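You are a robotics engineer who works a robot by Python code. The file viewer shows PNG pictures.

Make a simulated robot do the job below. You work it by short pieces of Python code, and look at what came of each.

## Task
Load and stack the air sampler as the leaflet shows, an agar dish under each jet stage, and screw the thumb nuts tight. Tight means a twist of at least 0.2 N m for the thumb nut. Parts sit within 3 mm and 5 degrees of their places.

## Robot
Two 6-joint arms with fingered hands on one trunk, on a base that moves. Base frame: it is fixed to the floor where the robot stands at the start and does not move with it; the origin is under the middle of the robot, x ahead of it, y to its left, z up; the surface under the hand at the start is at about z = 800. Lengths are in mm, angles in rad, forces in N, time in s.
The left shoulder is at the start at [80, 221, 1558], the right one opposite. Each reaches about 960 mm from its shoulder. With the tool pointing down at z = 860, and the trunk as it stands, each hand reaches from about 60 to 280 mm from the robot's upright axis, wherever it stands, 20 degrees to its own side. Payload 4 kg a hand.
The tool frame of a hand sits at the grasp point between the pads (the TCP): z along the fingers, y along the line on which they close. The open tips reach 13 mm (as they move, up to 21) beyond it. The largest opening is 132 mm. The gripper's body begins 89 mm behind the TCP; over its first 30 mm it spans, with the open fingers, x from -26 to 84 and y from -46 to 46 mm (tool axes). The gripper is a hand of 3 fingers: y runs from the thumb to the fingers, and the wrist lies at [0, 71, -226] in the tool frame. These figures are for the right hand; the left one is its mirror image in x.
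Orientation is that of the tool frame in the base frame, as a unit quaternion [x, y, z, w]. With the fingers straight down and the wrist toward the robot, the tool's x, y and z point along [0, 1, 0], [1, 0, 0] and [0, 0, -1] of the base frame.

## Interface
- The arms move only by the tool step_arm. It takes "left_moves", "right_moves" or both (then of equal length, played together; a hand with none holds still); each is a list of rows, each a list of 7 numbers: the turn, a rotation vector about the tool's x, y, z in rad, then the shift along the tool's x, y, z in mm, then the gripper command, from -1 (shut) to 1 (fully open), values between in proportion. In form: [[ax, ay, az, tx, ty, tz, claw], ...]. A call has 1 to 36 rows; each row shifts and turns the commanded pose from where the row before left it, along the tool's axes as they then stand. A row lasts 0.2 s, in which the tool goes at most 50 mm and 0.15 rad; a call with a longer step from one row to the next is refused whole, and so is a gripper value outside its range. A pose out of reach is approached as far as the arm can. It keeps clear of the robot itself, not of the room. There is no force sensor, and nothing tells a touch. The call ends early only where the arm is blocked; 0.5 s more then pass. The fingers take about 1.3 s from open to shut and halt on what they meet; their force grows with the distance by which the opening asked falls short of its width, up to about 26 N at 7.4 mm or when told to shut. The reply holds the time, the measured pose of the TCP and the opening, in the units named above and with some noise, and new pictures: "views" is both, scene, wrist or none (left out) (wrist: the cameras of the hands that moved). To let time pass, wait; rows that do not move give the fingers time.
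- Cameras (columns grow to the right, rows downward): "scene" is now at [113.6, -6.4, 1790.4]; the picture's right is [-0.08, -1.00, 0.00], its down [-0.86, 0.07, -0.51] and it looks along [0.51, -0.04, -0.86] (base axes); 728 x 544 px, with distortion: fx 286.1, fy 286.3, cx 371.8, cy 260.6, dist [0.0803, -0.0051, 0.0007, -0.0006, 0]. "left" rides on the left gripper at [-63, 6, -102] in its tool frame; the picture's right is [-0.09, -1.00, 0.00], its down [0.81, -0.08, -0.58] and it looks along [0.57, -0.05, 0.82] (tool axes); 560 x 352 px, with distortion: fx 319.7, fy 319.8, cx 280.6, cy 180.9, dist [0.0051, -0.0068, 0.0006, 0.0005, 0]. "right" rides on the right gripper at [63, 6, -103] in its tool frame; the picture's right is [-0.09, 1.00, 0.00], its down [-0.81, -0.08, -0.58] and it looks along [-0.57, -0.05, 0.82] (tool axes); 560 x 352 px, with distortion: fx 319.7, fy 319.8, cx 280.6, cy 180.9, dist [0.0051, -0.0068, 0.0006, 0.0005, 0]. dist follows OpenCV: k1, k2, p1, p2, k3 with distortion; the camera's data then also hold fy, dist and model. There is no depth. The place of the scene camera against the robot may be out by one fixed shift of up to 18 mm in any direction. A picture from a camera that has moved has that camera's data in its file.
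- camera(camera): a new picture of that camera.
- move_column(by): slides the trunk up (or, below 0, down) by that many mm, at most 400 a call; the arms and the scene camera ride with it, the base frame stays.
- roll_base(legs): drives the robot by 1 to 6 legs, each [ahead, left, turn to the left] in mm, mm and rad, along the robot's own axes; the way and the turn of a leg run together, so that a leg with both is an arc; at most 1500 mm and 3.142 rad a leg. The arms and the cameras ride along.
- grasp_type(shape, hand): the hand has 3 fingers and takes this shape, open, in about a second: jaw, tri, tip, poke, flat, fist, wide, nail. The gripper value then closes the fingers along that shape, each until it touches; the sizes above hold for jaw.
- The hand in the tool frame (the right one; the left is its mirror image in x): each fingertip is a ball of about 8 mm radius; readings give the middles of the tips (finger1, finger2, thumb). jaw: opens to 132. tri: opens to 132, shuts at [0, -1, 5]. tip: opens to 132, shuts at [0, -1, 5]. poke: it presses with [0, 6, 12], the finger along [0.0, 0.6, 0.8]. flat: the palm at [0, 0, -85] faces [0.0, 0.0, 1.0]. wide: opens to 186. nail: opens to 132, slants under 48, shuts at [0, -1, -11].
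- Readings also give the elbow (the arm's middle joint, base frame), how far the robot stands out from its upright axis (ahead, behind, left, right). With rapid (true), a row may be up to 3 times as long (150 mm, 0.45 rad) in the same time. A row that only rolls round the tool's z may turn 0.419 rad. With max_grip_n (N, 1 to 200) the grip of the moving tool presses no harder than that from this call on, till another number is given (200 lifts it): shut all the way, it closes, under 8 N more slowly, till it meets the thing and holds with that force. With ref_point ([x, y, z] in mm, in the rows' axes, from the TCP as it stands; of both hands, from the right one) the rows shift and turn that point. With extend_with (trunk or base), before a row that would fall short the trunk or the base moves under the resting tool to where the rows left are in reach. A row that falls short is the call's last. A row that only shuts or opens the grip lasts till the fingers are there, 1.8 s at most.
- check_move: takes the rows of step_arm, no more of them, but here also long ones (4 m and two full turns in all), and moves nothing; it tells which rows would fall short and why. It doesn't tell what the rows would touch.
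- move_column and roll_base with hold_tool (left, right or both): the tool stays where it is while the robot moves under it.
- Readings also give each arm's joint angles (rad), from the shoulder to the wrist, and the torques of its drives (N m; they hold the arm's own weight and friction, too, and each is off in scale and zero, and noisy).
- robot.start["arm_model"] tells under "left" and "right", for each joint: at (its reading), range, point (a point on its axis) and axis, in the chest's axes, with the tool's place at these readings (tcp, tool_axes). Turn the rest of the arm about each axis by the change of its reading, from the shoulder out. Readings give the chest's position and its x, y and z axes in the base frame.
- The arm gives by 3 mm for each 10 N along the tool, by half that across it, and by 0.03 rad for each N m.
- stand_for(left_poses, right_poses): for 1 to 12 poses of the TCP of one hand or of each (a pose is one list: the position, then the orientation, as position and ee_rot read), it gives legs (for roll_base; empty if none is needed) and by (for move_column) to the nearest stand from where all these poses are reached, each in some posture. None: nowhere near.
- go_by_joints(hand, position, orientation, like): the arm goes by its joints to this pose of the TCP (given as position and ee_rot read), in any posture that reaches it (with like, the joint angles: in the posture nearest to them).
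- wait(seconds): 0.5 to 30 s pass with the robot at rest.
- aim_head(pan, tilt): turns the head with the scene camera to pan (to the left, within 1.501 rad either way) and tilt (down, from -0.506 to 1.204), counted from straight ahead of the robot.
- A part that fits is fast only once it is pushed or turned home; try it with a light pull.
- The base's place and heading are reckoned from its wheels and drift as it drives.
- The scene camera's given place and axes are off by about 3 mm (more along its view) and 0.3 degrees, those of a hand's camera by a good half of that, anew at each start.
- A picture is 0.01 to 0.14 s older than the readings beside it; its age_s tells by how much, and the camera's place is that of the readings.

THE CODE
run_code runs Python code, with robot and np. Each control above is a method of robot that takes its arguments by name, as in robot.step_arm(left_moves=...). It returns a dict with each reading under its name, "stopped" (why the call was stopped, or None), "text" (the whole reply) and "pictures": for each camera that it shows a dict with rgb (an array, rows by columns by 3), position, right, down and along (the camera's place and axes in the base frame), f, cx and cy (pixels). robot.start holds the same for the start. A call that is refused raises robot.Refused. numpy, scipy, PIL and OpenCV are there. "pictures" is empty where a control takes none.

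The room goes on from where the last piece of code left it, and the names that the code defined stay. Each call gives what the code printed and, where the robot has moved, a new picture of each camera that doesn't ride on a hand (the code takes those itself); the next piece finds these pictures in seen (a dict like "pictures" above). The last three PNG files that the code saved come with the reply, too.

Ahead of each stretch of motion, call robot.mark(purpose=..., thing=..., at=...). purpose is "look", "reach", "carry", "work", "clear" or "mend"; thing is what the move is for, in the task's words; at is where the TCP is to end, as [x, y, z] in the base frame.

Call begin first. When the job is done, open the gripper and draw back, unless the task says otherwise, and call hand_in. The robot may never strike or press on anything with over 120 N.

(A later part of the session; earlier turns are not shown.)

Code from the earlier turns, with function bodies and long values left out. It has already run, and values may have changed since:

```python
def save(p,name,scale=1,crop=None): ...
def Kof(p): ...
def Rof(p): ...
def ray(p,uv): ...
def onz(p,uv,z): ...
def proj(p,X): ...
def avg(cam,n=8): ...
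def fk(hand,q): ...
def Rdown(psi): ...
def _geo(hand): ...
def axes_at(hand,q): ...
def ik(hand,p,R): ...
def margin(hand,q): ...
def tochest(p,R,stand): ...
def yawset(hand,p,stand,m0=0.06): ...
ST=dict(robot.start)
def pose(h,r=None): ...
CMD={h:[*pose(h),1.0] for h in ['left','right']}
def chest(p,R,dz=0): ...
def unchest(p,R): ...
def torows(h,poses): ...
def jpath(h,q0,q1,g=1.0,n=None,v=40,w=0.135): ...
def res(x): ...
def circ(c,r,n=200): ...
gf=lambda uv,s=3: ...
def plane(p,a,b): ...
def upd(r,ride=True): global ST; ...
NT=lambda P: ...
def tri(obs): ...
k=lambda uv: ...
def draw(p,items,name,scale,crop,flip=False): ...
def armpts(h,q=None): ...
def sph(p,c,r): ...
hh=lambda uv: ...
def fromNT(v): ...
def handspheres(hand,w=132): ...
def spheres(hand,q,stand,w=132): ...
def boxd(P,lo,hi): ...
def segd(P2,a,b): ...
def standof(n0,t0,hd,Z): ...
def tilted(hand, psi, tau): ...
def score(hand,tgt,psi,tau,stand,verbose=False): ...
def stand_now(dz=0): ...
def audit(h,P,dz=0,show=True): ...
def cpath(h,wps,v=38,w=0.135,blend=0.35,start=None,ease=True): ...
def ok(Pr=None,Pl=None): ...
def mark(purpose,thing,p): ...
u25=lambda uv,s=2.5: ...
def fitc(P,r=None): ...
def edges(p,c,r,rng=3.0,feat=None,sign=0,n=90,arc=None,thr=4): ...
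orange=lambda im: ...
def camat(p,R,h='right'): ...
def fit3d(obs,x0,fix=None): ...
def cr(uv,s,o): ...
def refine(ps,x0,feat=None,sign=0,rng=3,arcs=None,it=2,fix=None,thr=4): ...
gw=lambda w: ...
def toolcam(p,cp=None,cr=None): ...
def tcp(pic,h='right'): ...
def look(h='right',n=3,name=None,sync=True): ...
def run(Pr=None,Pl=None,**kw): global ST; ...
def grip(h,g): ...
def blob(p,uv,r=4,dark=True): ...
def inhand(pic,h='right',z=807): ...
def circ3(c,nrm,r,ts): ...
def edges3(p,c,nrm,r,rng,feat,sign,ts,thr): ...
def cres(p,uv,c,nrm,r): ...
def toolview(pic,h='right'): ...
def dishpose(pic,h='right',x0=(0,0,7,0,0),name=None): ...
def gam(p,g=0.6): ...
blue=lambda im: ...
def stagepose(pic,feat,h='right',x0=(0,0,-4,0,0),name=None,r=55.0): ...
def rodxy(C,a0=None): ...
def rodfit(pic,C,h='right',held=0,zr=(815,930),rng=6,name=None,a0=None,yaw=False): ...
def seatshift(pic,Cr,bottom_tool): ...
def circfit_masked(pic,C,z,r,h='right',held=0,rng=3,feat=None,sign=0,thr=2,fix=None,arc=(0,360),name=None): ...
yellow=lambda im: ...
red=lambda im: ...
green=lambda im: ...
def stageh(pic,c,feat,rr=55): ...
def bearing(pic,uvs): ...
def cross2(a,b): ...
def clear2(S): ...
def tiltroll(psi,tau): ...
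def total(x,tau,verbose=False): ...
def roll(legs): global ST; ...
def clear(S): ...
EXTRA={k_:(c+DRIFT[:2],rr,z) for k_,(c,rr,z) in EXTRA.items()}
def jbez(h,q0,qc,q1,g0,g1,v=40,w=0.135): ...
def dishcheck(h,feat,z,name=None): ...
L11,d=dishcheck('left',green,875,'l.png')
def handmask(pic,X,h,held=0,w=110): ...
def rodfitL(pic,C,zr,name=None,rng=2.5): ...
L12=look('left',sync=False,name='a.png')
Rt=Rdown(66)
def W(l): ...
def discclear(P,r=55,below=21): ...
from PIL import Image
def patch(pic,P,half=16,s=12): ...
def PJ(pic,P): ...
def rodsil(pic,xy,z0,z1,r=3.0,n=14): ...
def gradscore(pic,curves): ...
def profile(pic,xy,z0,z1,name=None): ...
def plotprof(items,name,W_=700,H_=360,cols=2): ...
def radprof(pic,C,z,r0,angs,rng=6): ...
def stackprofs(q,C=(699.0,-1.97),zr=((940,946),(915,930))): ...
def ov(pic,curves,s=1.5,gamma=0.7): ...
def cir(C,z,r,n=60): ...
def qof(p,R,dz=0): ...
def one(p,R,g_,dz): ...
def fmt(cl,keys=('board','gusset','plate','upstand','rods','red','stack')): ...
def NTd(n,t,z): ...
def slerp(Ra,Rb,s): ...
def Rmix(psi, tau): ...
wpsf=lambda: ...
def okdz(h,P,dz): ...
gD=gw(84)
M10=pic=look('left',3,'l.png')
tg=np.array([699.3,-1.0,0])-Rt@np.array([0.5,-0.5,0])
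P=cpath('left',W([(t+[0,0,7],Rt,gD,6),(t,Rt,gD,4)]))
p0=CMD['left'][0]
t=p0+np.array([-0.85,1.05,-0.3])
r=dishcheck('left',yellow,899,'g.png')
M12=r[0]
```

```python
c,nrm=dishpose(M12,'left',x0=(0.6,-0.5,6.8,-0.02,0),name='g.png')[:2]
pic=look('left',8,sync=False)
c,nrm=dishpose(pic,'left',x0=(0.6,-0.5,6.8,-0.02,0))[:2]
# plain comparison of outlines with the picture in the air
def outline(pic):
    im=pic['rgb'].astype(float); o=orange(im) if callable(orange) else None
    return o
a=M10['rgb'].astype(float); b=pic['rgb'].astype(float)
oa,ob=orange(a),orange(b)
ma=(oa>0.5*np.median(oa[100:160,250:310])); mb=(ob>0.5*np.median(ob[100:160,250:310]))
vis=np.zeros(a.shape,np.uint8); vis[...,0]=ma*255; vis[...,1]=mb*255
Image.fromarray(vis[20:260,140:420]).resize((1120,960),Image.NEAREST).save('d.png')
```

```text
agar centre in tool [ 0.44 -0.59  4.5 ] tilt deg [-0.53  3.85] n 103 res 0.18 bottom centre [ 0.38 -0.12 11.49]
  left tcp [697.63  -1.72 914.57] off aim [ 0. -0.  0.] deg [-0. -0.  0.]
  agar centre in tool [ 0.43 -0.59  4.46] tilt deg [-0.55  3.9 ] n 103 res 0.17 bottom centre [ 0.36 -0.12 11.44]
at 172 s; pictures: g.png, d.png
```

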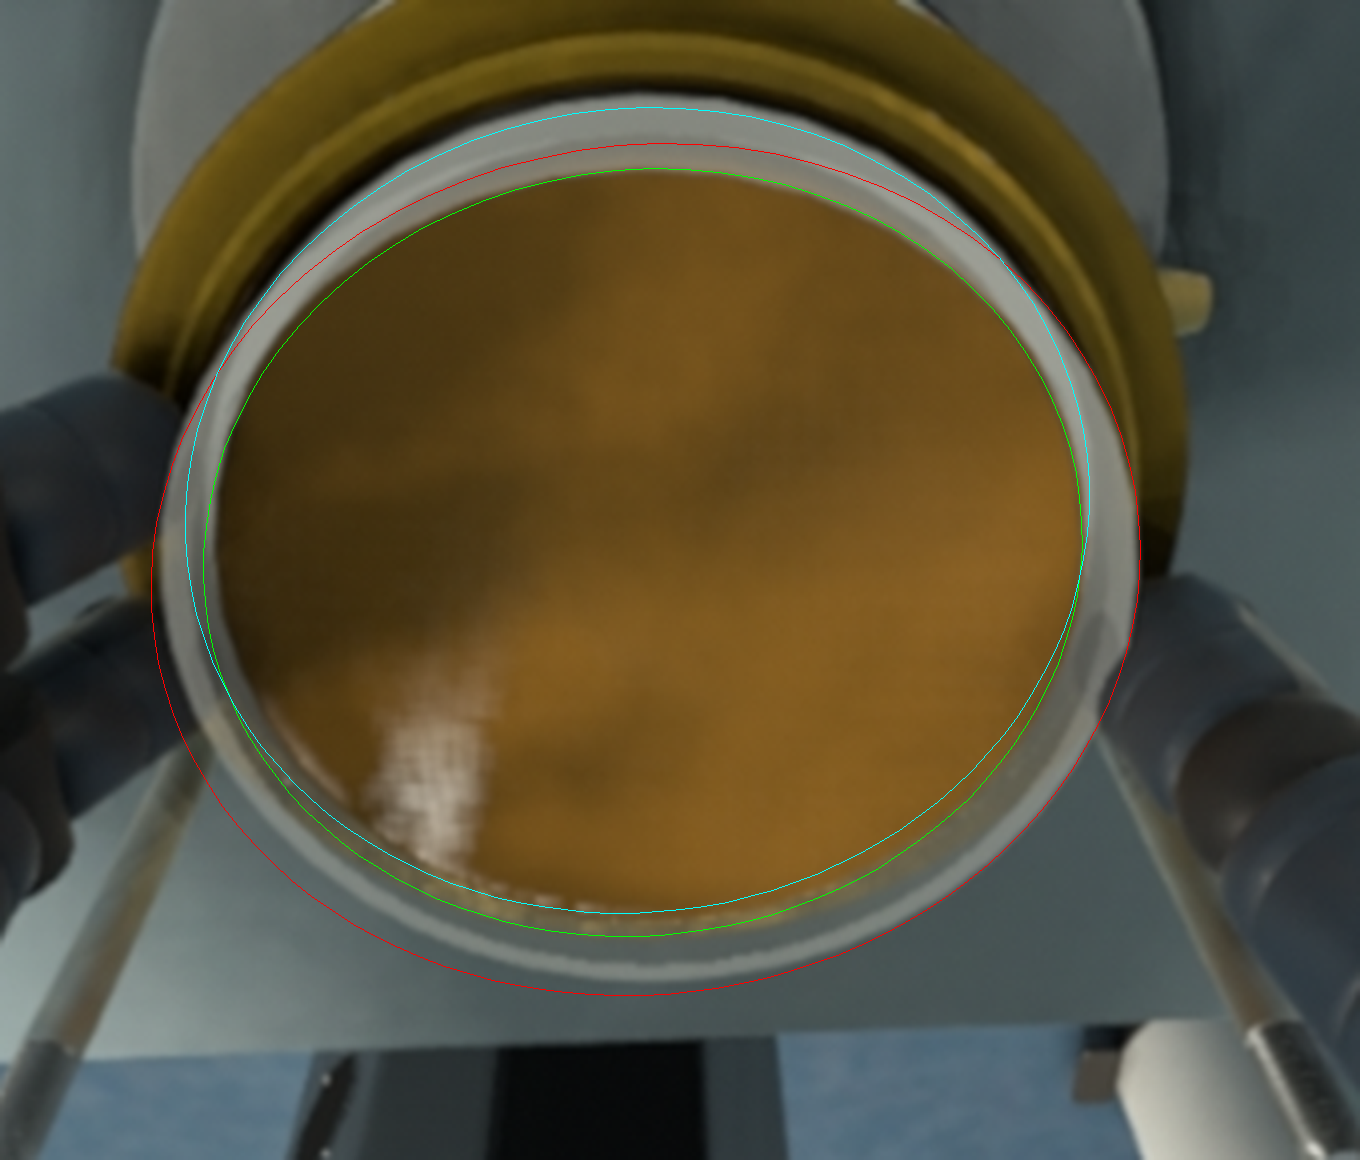

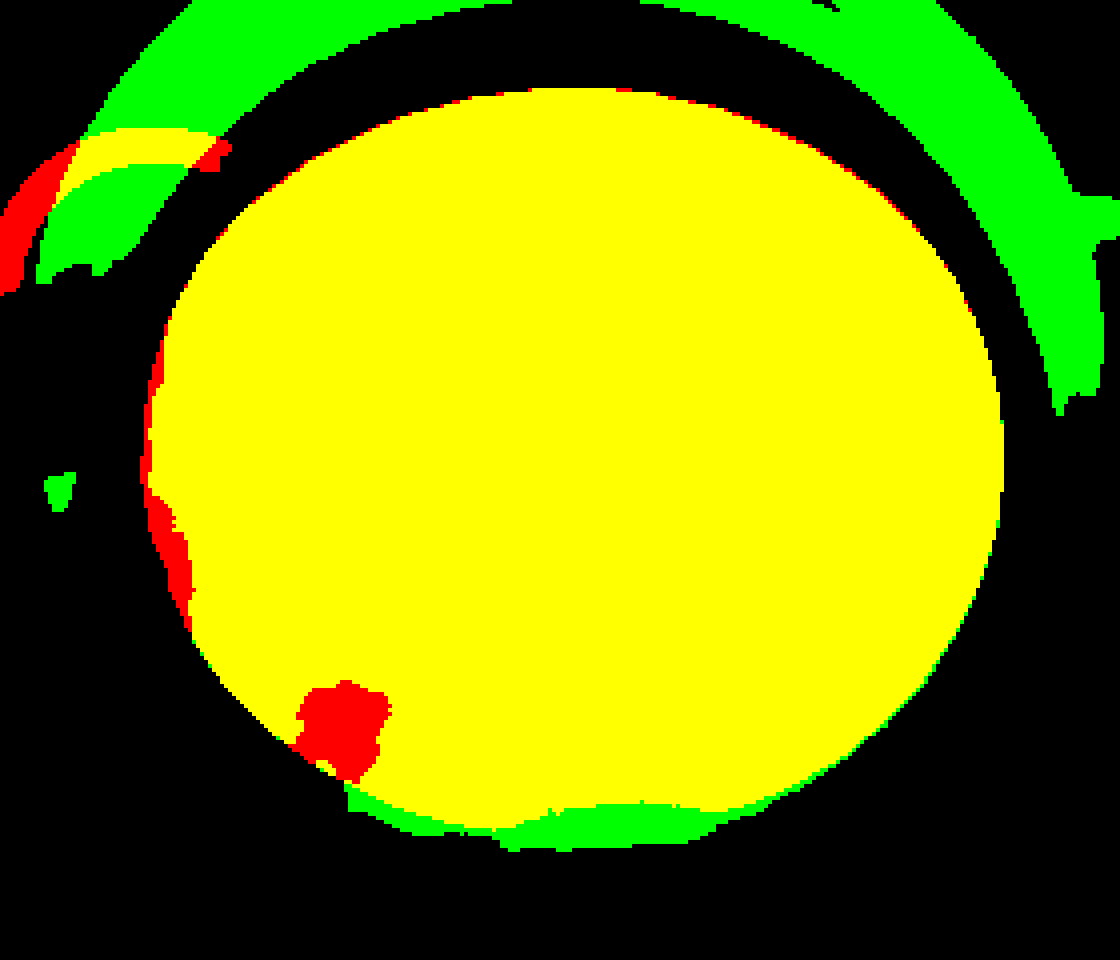

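```python
p0=CMD['left'][0]
mark('clear','agar dish',p0+[0,0,60])
run(Pl=[(p0,Rt,gw(98))])
M13=pic=look('left',6,'l.png')
def agarfit(pic,h,x0=(0.6,-0.5,7),arcs=None):
    pass
c,nrm=dishpose(pic,'left',x0=(0.6,-0.5,7.2,-0.02,0),name='g.png')[:2]
p,R=tcp(pic,'left')
s=circfit_masked(pic,np.array([698.5,-1.5]),899,55,'left',held=45,feat=yellow,fix={3:55}); print(s)
rim=circfit_masked(pic,p[:2],p[2]-0.5,45.2,'left',held=0,rng=3,fix={3:45.2},arc=(80,250),name='r.png'); print(rim, 'rim over shoulder',rim[0][2]-s[0][2])
q=L11; s_=circfit_masked(q,np.array([698.5,-1.5]),875,55,'left',held=0,feat=green,fix={3:55}); r_=circfit_masked(q,np.array([698.5,-1.0]),891,45.2,'left',held=0,rng=3,fix={3:45.2},arc=(80,250)); print('dish3',s_,r_, r_[0][2]-s_[0][2])
```

```text
left t 172.5 read [698.4  -1.2 914.2] w 95.3 tips [[-11.8, 56.3, 5.0], [12.2, 56.4, 4.3], [0.1, -57.9, 3.9]]
  left tcp [697.39  -1.61 915.58] off aim [-0.23  0.12  1.01] deg [-0.06  0.09 -0.14]
  agar centre in tool [ 0.28 -0.37  5.05] tilt deg [1.1  4.76] n 103 res 0.27 bottom centre [ 0.41  0.21 12.02]
(array([697.9 ,  -1.95, 899.18,  55.  ]), 0.1, 65)
(array([697.29,  -1.48, 914.16,  45.2 ]), 0.08, 203) rim over shoulder 14.982020941756446
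dish3 (array([698.57,  -1.08, 875.42,  55.  ]), 0.17, 151) (array([692.87,   0.06, 885.07,  45.2 ]), 0.48, 211) 9.653766248754891
at 172 s; pictures: scene, l.png, g.png, r.png
```

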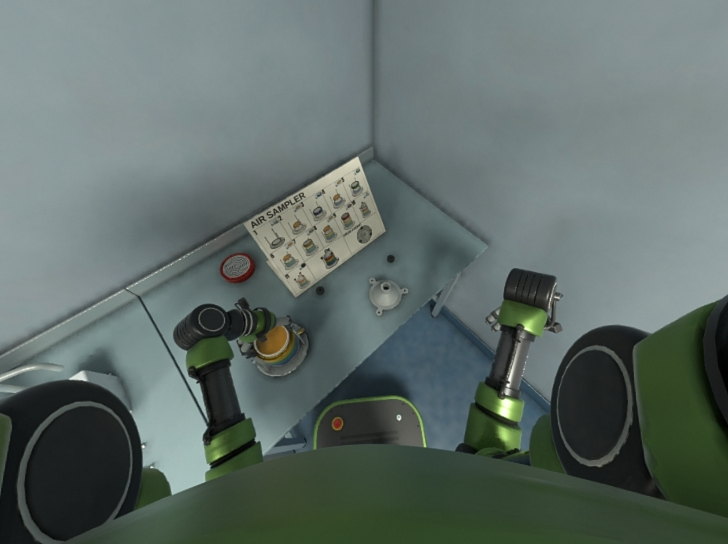

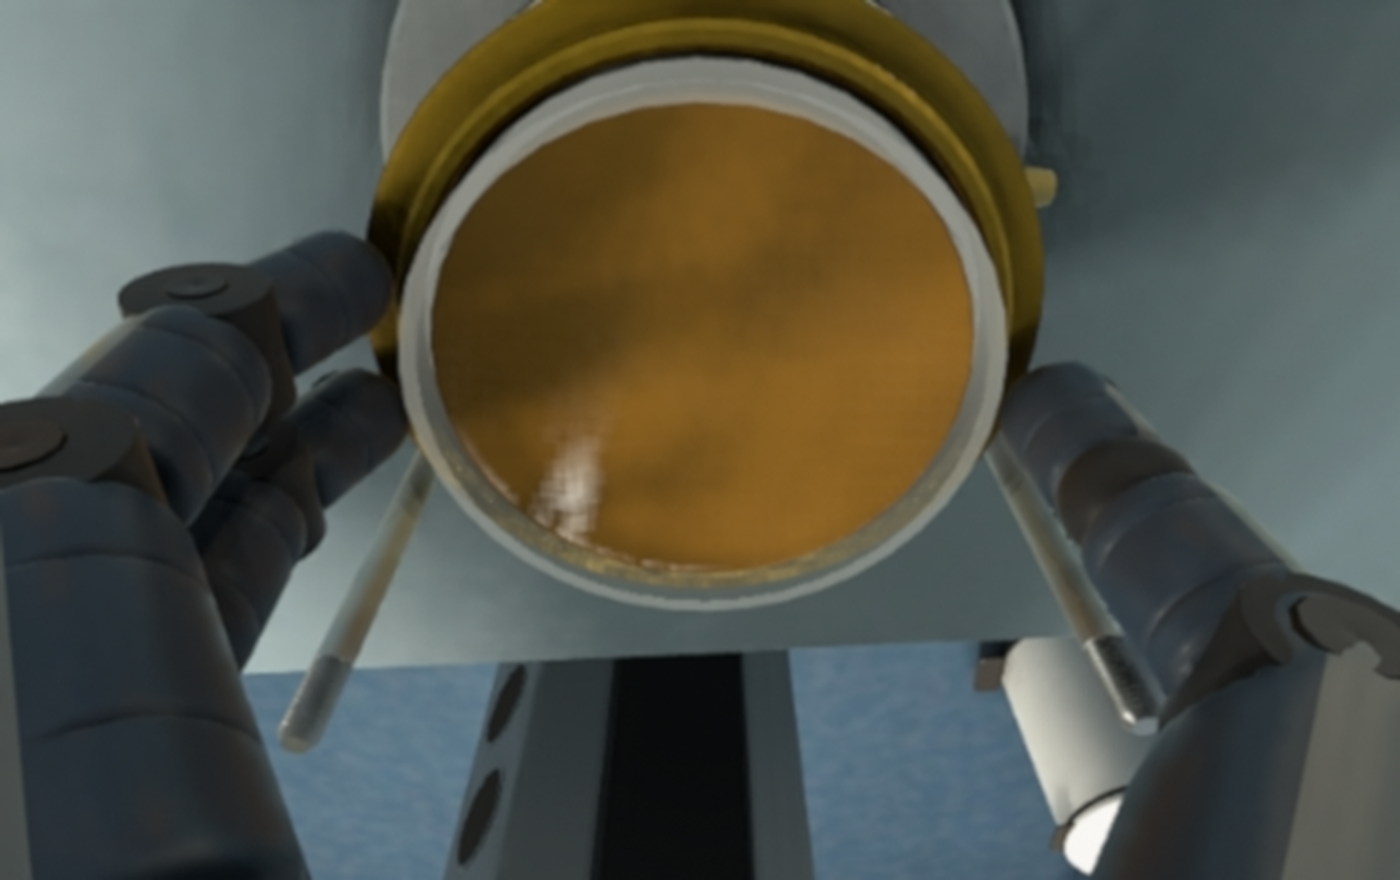

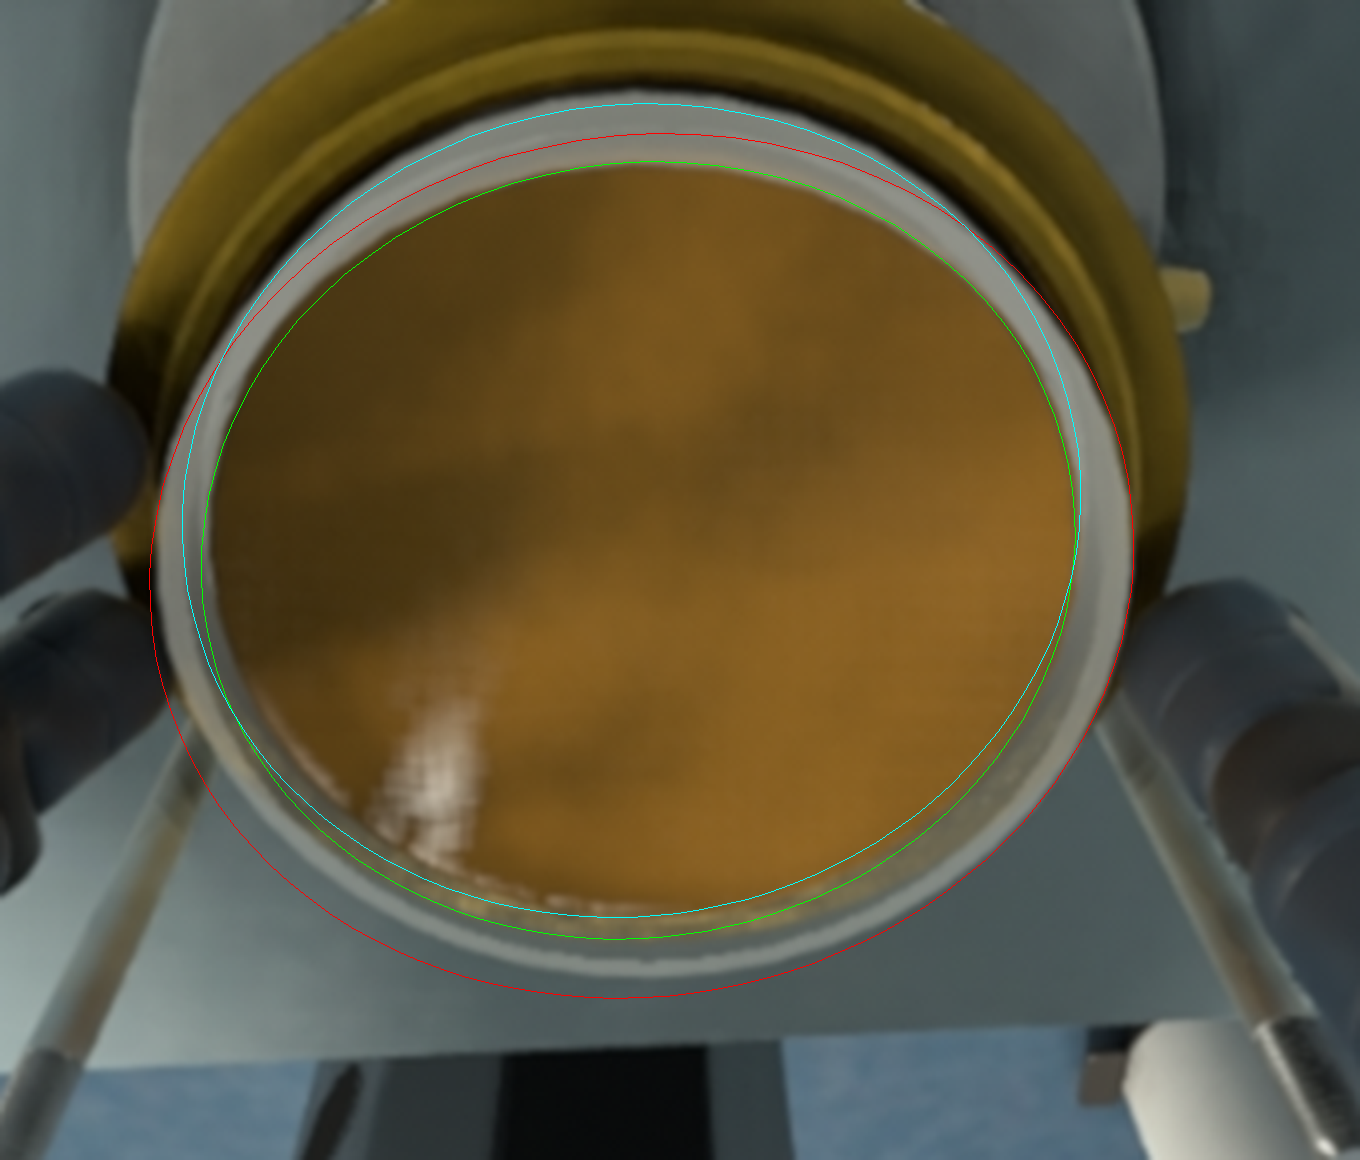

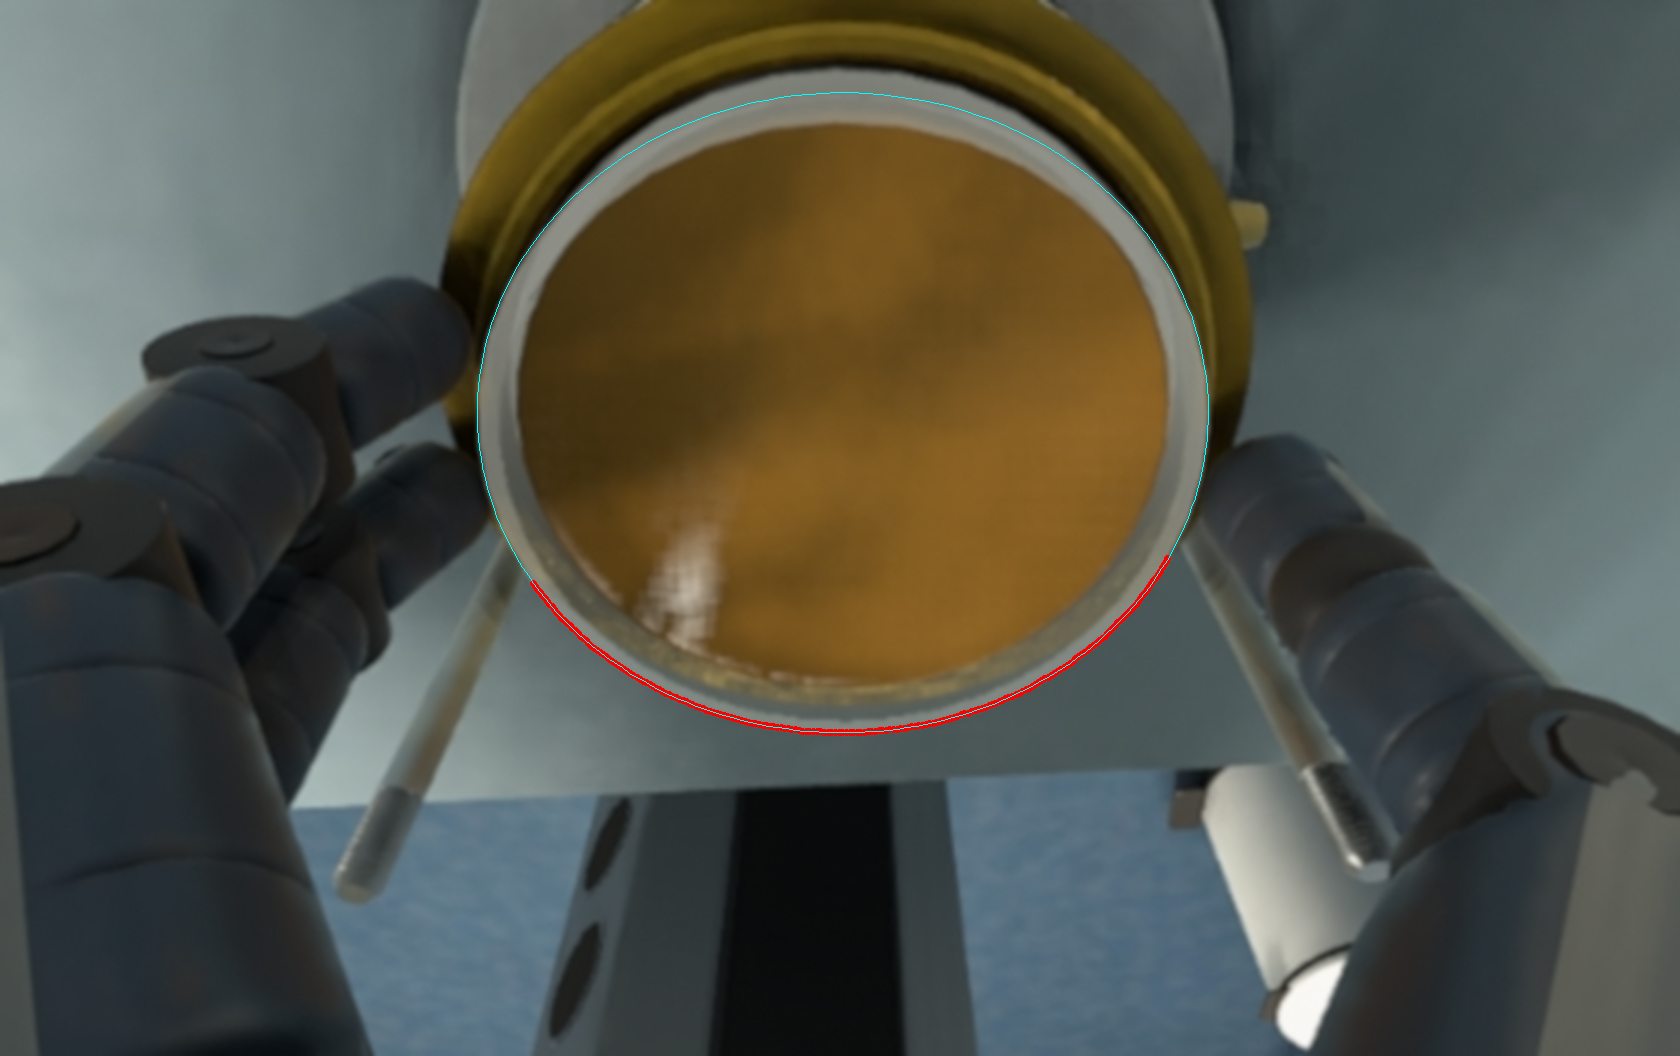

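```python
EXTRA['stack']=(np.array([699.6,-1.2]),56,903); EXTRA['dish']=(np.array([699.6,-1.2]),45.5,916)
p0=CMD['left'][0]
Pup=cpath('left',W([([p0[0],p0[1],922],Rt,gw(98),10),([p0[0],p0[1],972],Rt,gw(98),34)]))
run(Pl=Pup)
M14=pic=look('left',4,'l.png')
s=circfit_masked(pic,np.array([698.5,-1.5]),899,55,'left',held=0,feat=yellow,fix={3:55}); print(s)
rim=circfit_masked(pic,s[0][:2],914.5,45.2,'left',held=0,rng=2,fix={3:45.2},arc=(50,270),name='r.png'); print(rim, 'rim over shoulder',rim[0][2]-s[0][2])
q=L12; s_=circfit_masked(q,np.array([698.5,-1.5]),875,55,'left',held=0,feat=green,fix={3:55}); r_=circfit_masked(q,s_[0][:2],890.5,45.2,'left',held=0,rng=2,fix={3:45.2},arc=(50,270)); print('dish3',s_,r_, r_[0][2]-s_[0][2])
RED=np.array([1018.5,-128.6,0]); Rr=Rdown(95)
P=cpath('left',W([([800,-20,975],Rdown(72),gw(106)),([960,-95,935],Rdown(88),gw(120)),(RED+[0,0,872],Rr,gw(122),25)]))
audit('left',P); ok(Pl=P)
```

```text
left t 173.8 read [698.3  -0.5 969.9] w 97.1 tips [[-12.0, 56.7, 5.8], [12.7, 56.7, 5.4], [0.2, -58.2, 3.6]]
  left tcp [698.63  -1.5  970.2 ] off aim [ 1.23  0.11 -1.8 ] deg [-0.12  0.13 -0.16]
(array([699.39,  -1.89, 898.54,  55.  ]), 0.08, 174)
(array([698.91,  -1.5 , 913.2 ,  45.2 ]), 0.08, 211) rim over shoulder 14.657407326124599
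dish3 (array([699.39,  -0.95, 875.35,  55.  ]), 0.21, 165) (array([699.8 ,  -0.44, 890.15,  45.2 ]), 0.14, 210) 14.802188204239883
left 13 rows; joint margin 0.21 (j6) max dq 0.14 {'board': 30, 'plate': 82, 'wall': 61, 'upstand': 85, 'rods': 31, 'table': 59, 'red': 33, 'stack': 54, 'dish': 43}
at 174 s; pictures: scene, l.png, r.png
```

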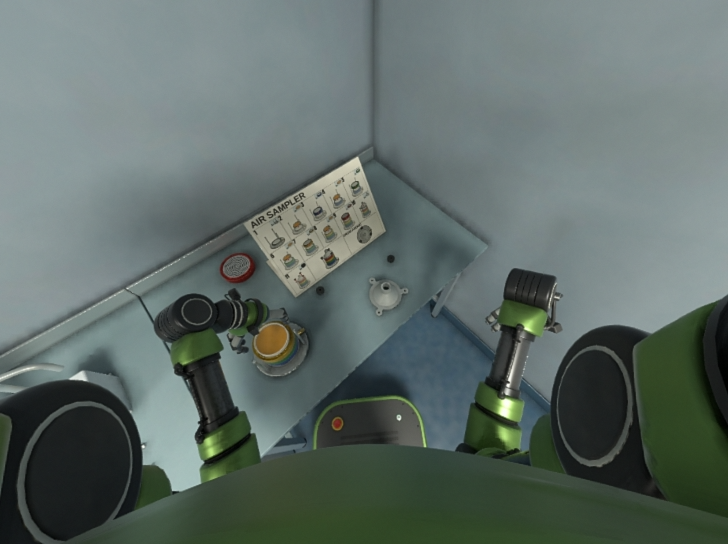

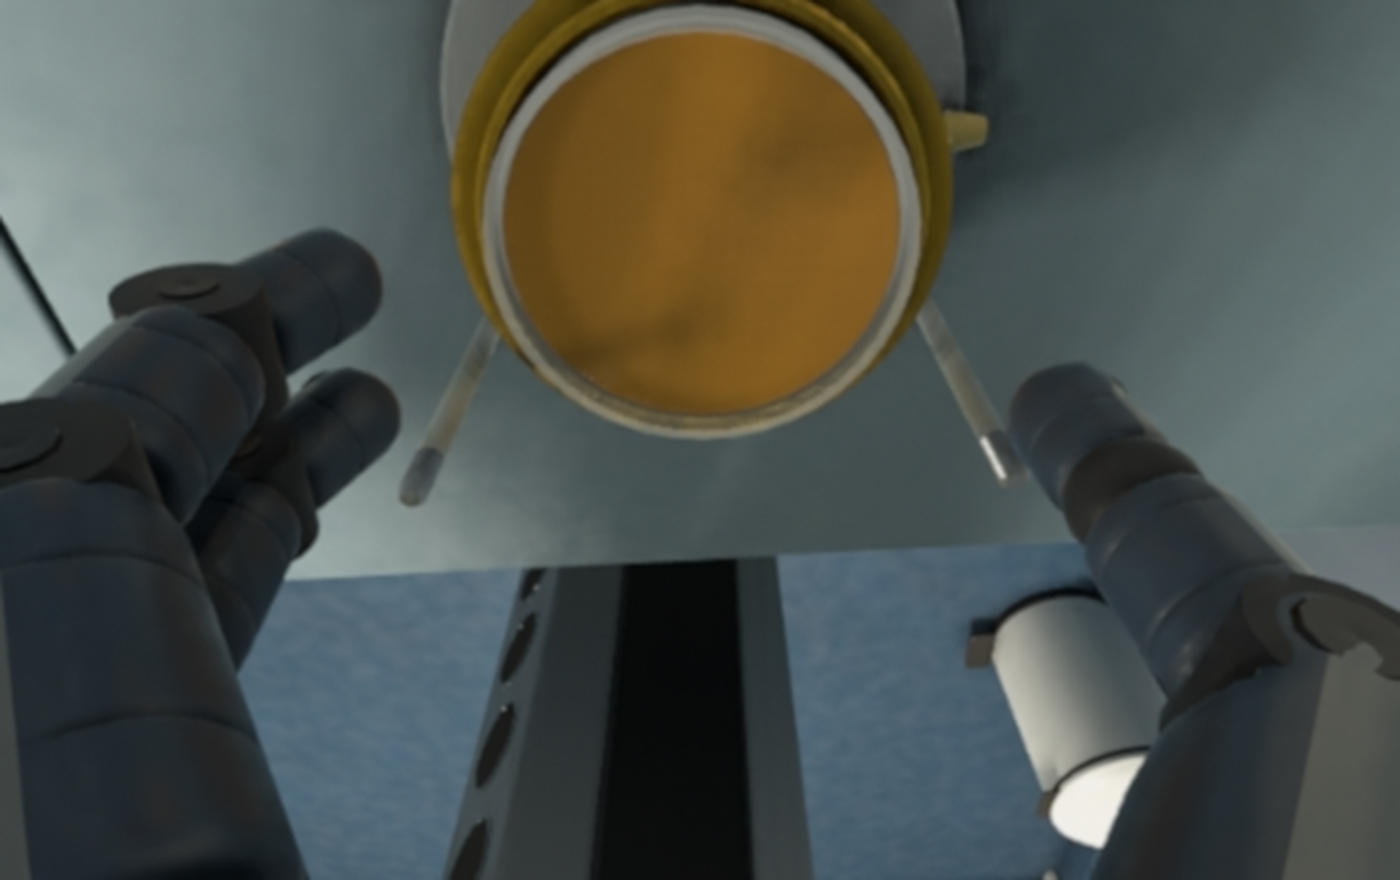

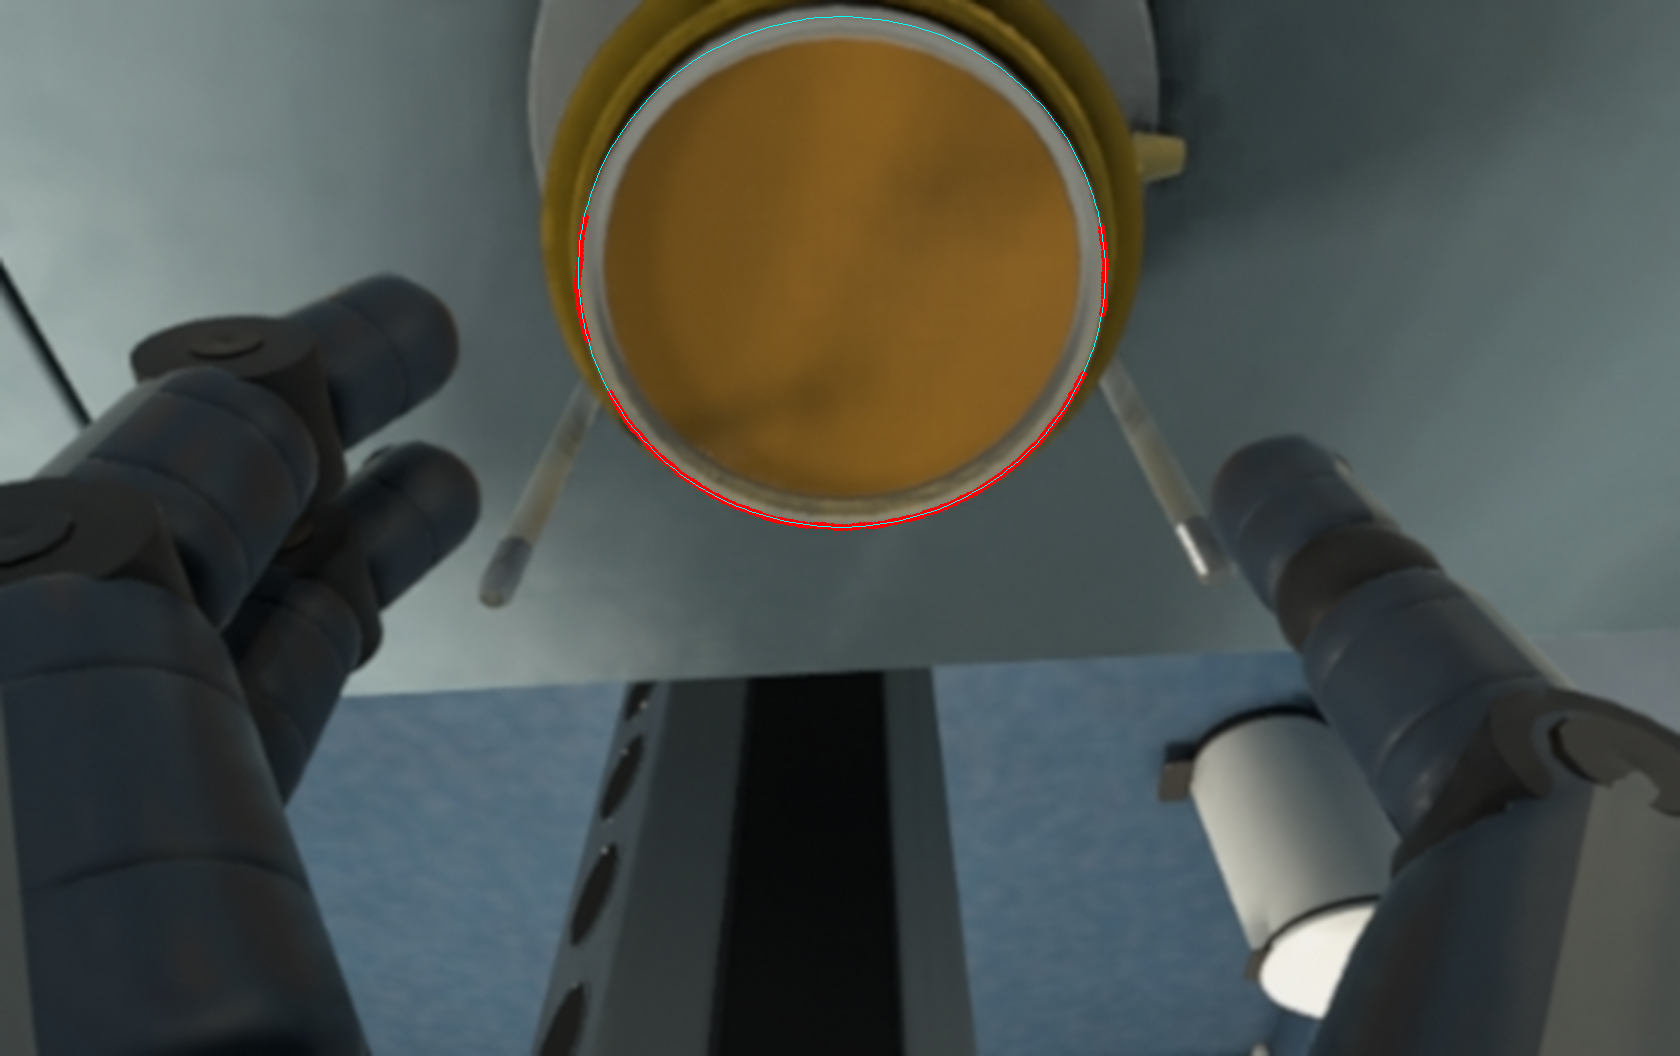

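```python
mark('reach','red jet stage',RED+[0,0,819])
P=cpath('left',W([([800,-15,975],Rdown(72),gw(106)),([965,-85,935],Rdown(88),gw(120)),(RED+[0,0,868],Rr,gw(122),25)]))
audit('left',P)
run(Pl=P)
print(ST['chest position'],ST['left_joint angles'])
M15=pic=look('left',4,'l.png')
c,nrm=stagepose(pic,red,'left',x0=(0,0,44,0,0),name='g.png')[:2]
p,R=tcp(pic,'left'); print('shoulder',p+R@c)
```

```text
left 14 rows; joint margin 0.21 (j6) max dq 0.13 {'board': 41, 'plate': 79, 'wall': 61, 'upstand': 85, 'rods': 30, 'table': 55, 'red': 29, 'stack': 54, 'dish': 43}
left t 177.2 read [1023.4 -126.9  871.2] w 120.5 tips [[-12.1, 68.7, 5.1], [11.4, 69.0, 5.0], [0.1, -70.1, 4.6]]
[296.1, 115.8, 1474.9] [0.443, 0.508, 0.0, 0.974, 0.642, -1.147, 1.955]
  left tcp [1021.63 -127.26  873.37] off aim [3.13 1.34 5.37] deg [-0.18 -0.15  0.44]
  shoulder centre in tool [ 3.53 -0.48 49.29] tilt deg [0.12 0.03] n 50 50 40 res 0.09 bottom centre [ 3.57 -0.47 71.29]
shoulder [1018.29 -128.23  824.07]
at 177 s; pictures: scene, l.png, g.png
```

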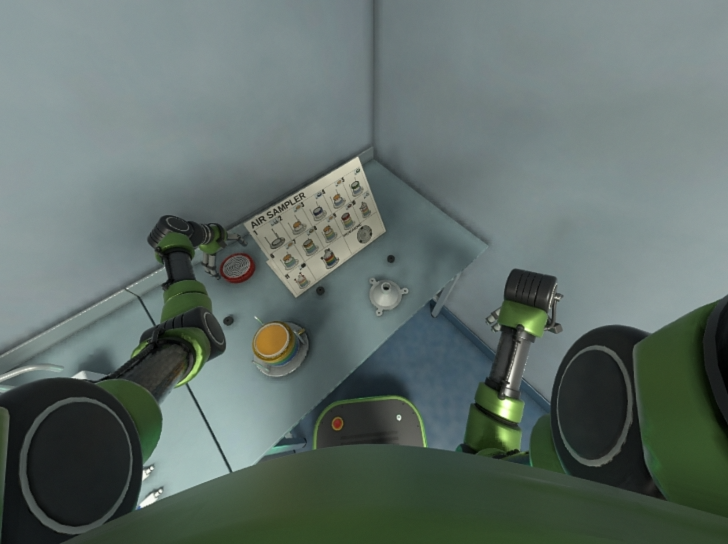

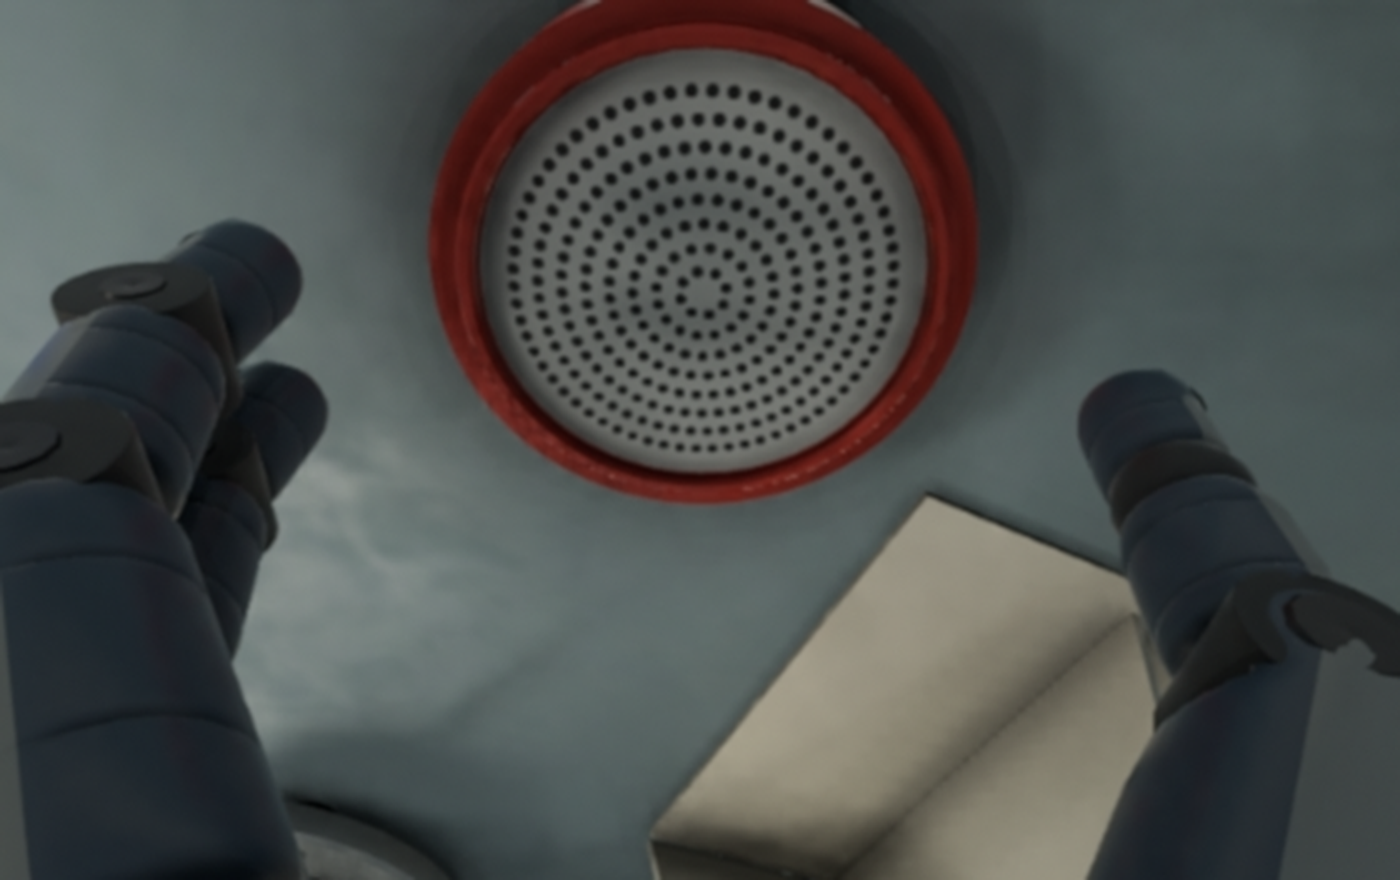

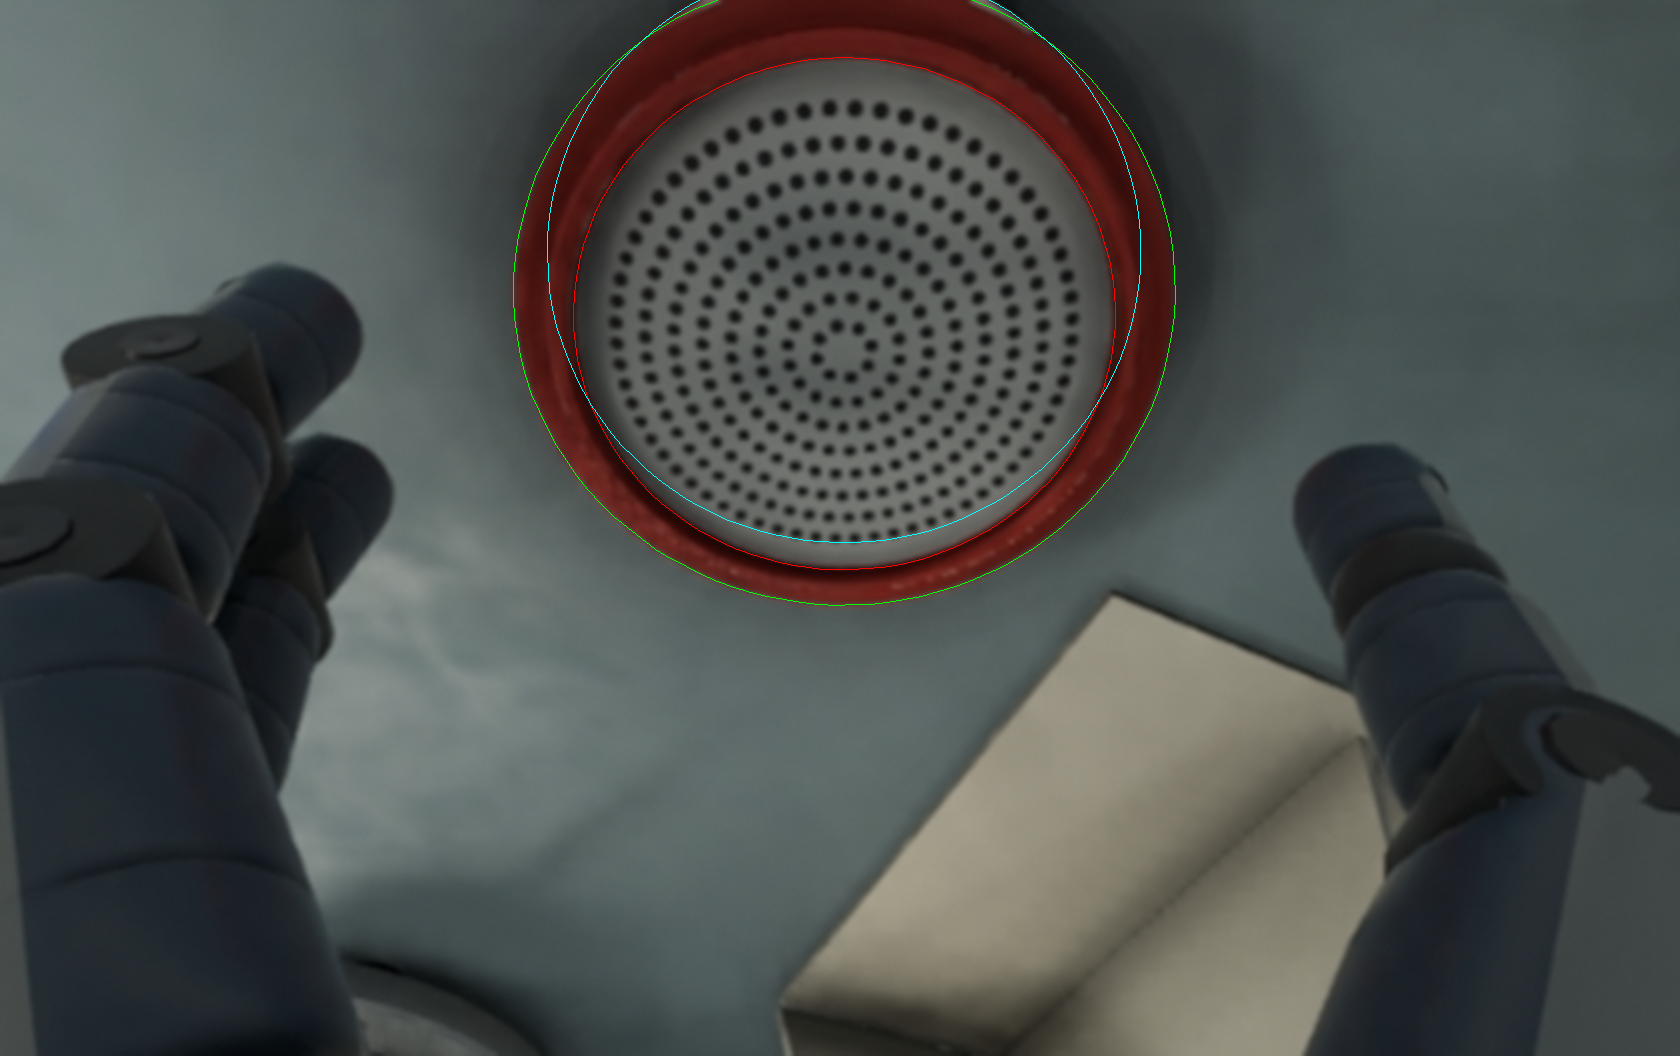

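```python
t=np.array([1018.2,-128.3,820.2]); g0=gw(122)
P=cpath('left',W([(t+[0,0,25],Rr,g0,22),(t,Rr,g0,11)]))
run(Pl=P)
M16=pic=look('left',4,'l.png')
c,nrm=stagepose(pic,red,'left',x0=(0,0,-4,0,0))[:2]
```

```text
left t 179.5 read [1017.7 -128.8  816.4] w 120.5 tips [[-12.1, 68.7, 5.1], [11.4, 69.0, 5.0], [0.1, -70.1, 4.6]]
  left tcp [1017.08 -128.64  817.87] off aim [-1.12 -0.34 -2.33] deg [-0.1  -0.23 -0.01]
  shoulder centre in tool [-0.42  0.11 -5.63] tilt deg [0.17 0.06] n 50 50 40 res 0.05 bottom centre [-0.35  0.13 16.37]
at 179 s; pictures: scene, l.png
```

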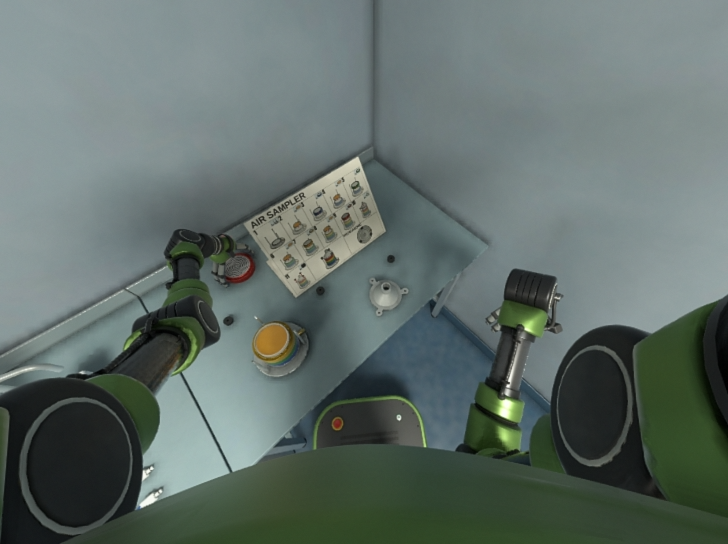

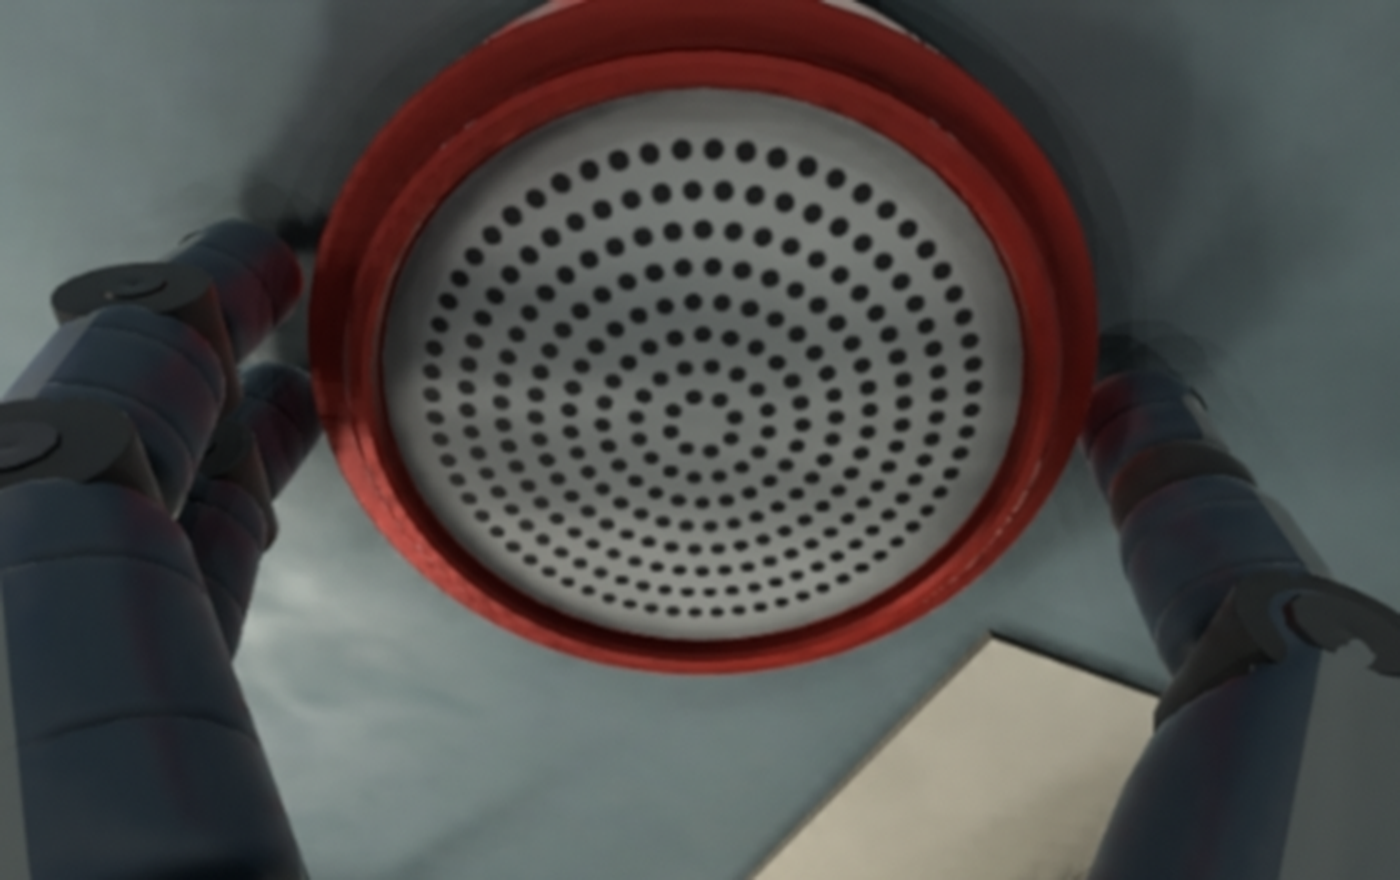

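```python
p0=CMD['left'][0]; g=gw(103)
run(Pl=[(p0,Rr,g)])
mark('carry','red jet stage',[699.3,-1.2,917])
P=cpath('left',W([(p0+[-3,4,36],Rr,g,16)]))
run(Pl=P)
M17=pic=look('left',4,'l.png')
c,nrm=stagepose(pic,red,'left',x0=(0,0,-5,0,0))[:2]
EXTRA.pop('red',None)
tg=np.array([699.2,-1.4,0])-Rt@np.array([c[0],c[1],0]); tg[2]=941
P=cpath('left',W([([965,-85,925],Rdown(88),g),([830,-15,984],Rdown(73),g),([tg[0]+3,tg[1],985],Rt,g),([tg[0],tg[1],962],Rt,g,20),(tg,Rt,g,12)]))
audit('left',P); ok(Pl=P); print(discclear(P,55,19))
```

```text
left t 180.3 read [1017.8 -128.8  816.3] w 106.1 tips [[-12.0, 61.9, 5.7], [12.8, 62.2, 5.9], [-0.1, -60.8, 4.7]]
left t 181.6 read [1012.7 -123.4  854.5] w 104.9 tips [[-12.5, 60.7, 5.3], [12.2, 60.5, 4.3], [-0.5, -60.2, 3.8]]
  left tcp [1011.99 -123.84  854.48] off aim [-2.09  0.8   0.61] deg [0.37 0.04 0.03]
  shoulder centre in tool [-1.06  1.08 -5.7 ] tilt deg [-0.07 -0.44] n 50 50 40 res 0.09 bottom centre [-1.09  0.91 16.3 ]
left 15 rows; joint margin 0.16 (j6) max dq 0.19 {'board': 50, 'plate': 69, 'wall': 73, 'rods': 15, 'table': 50, 'stack': 25, 'dish': 16}
9.889547159463874
at 182 s; pictures: scene, l.png
```

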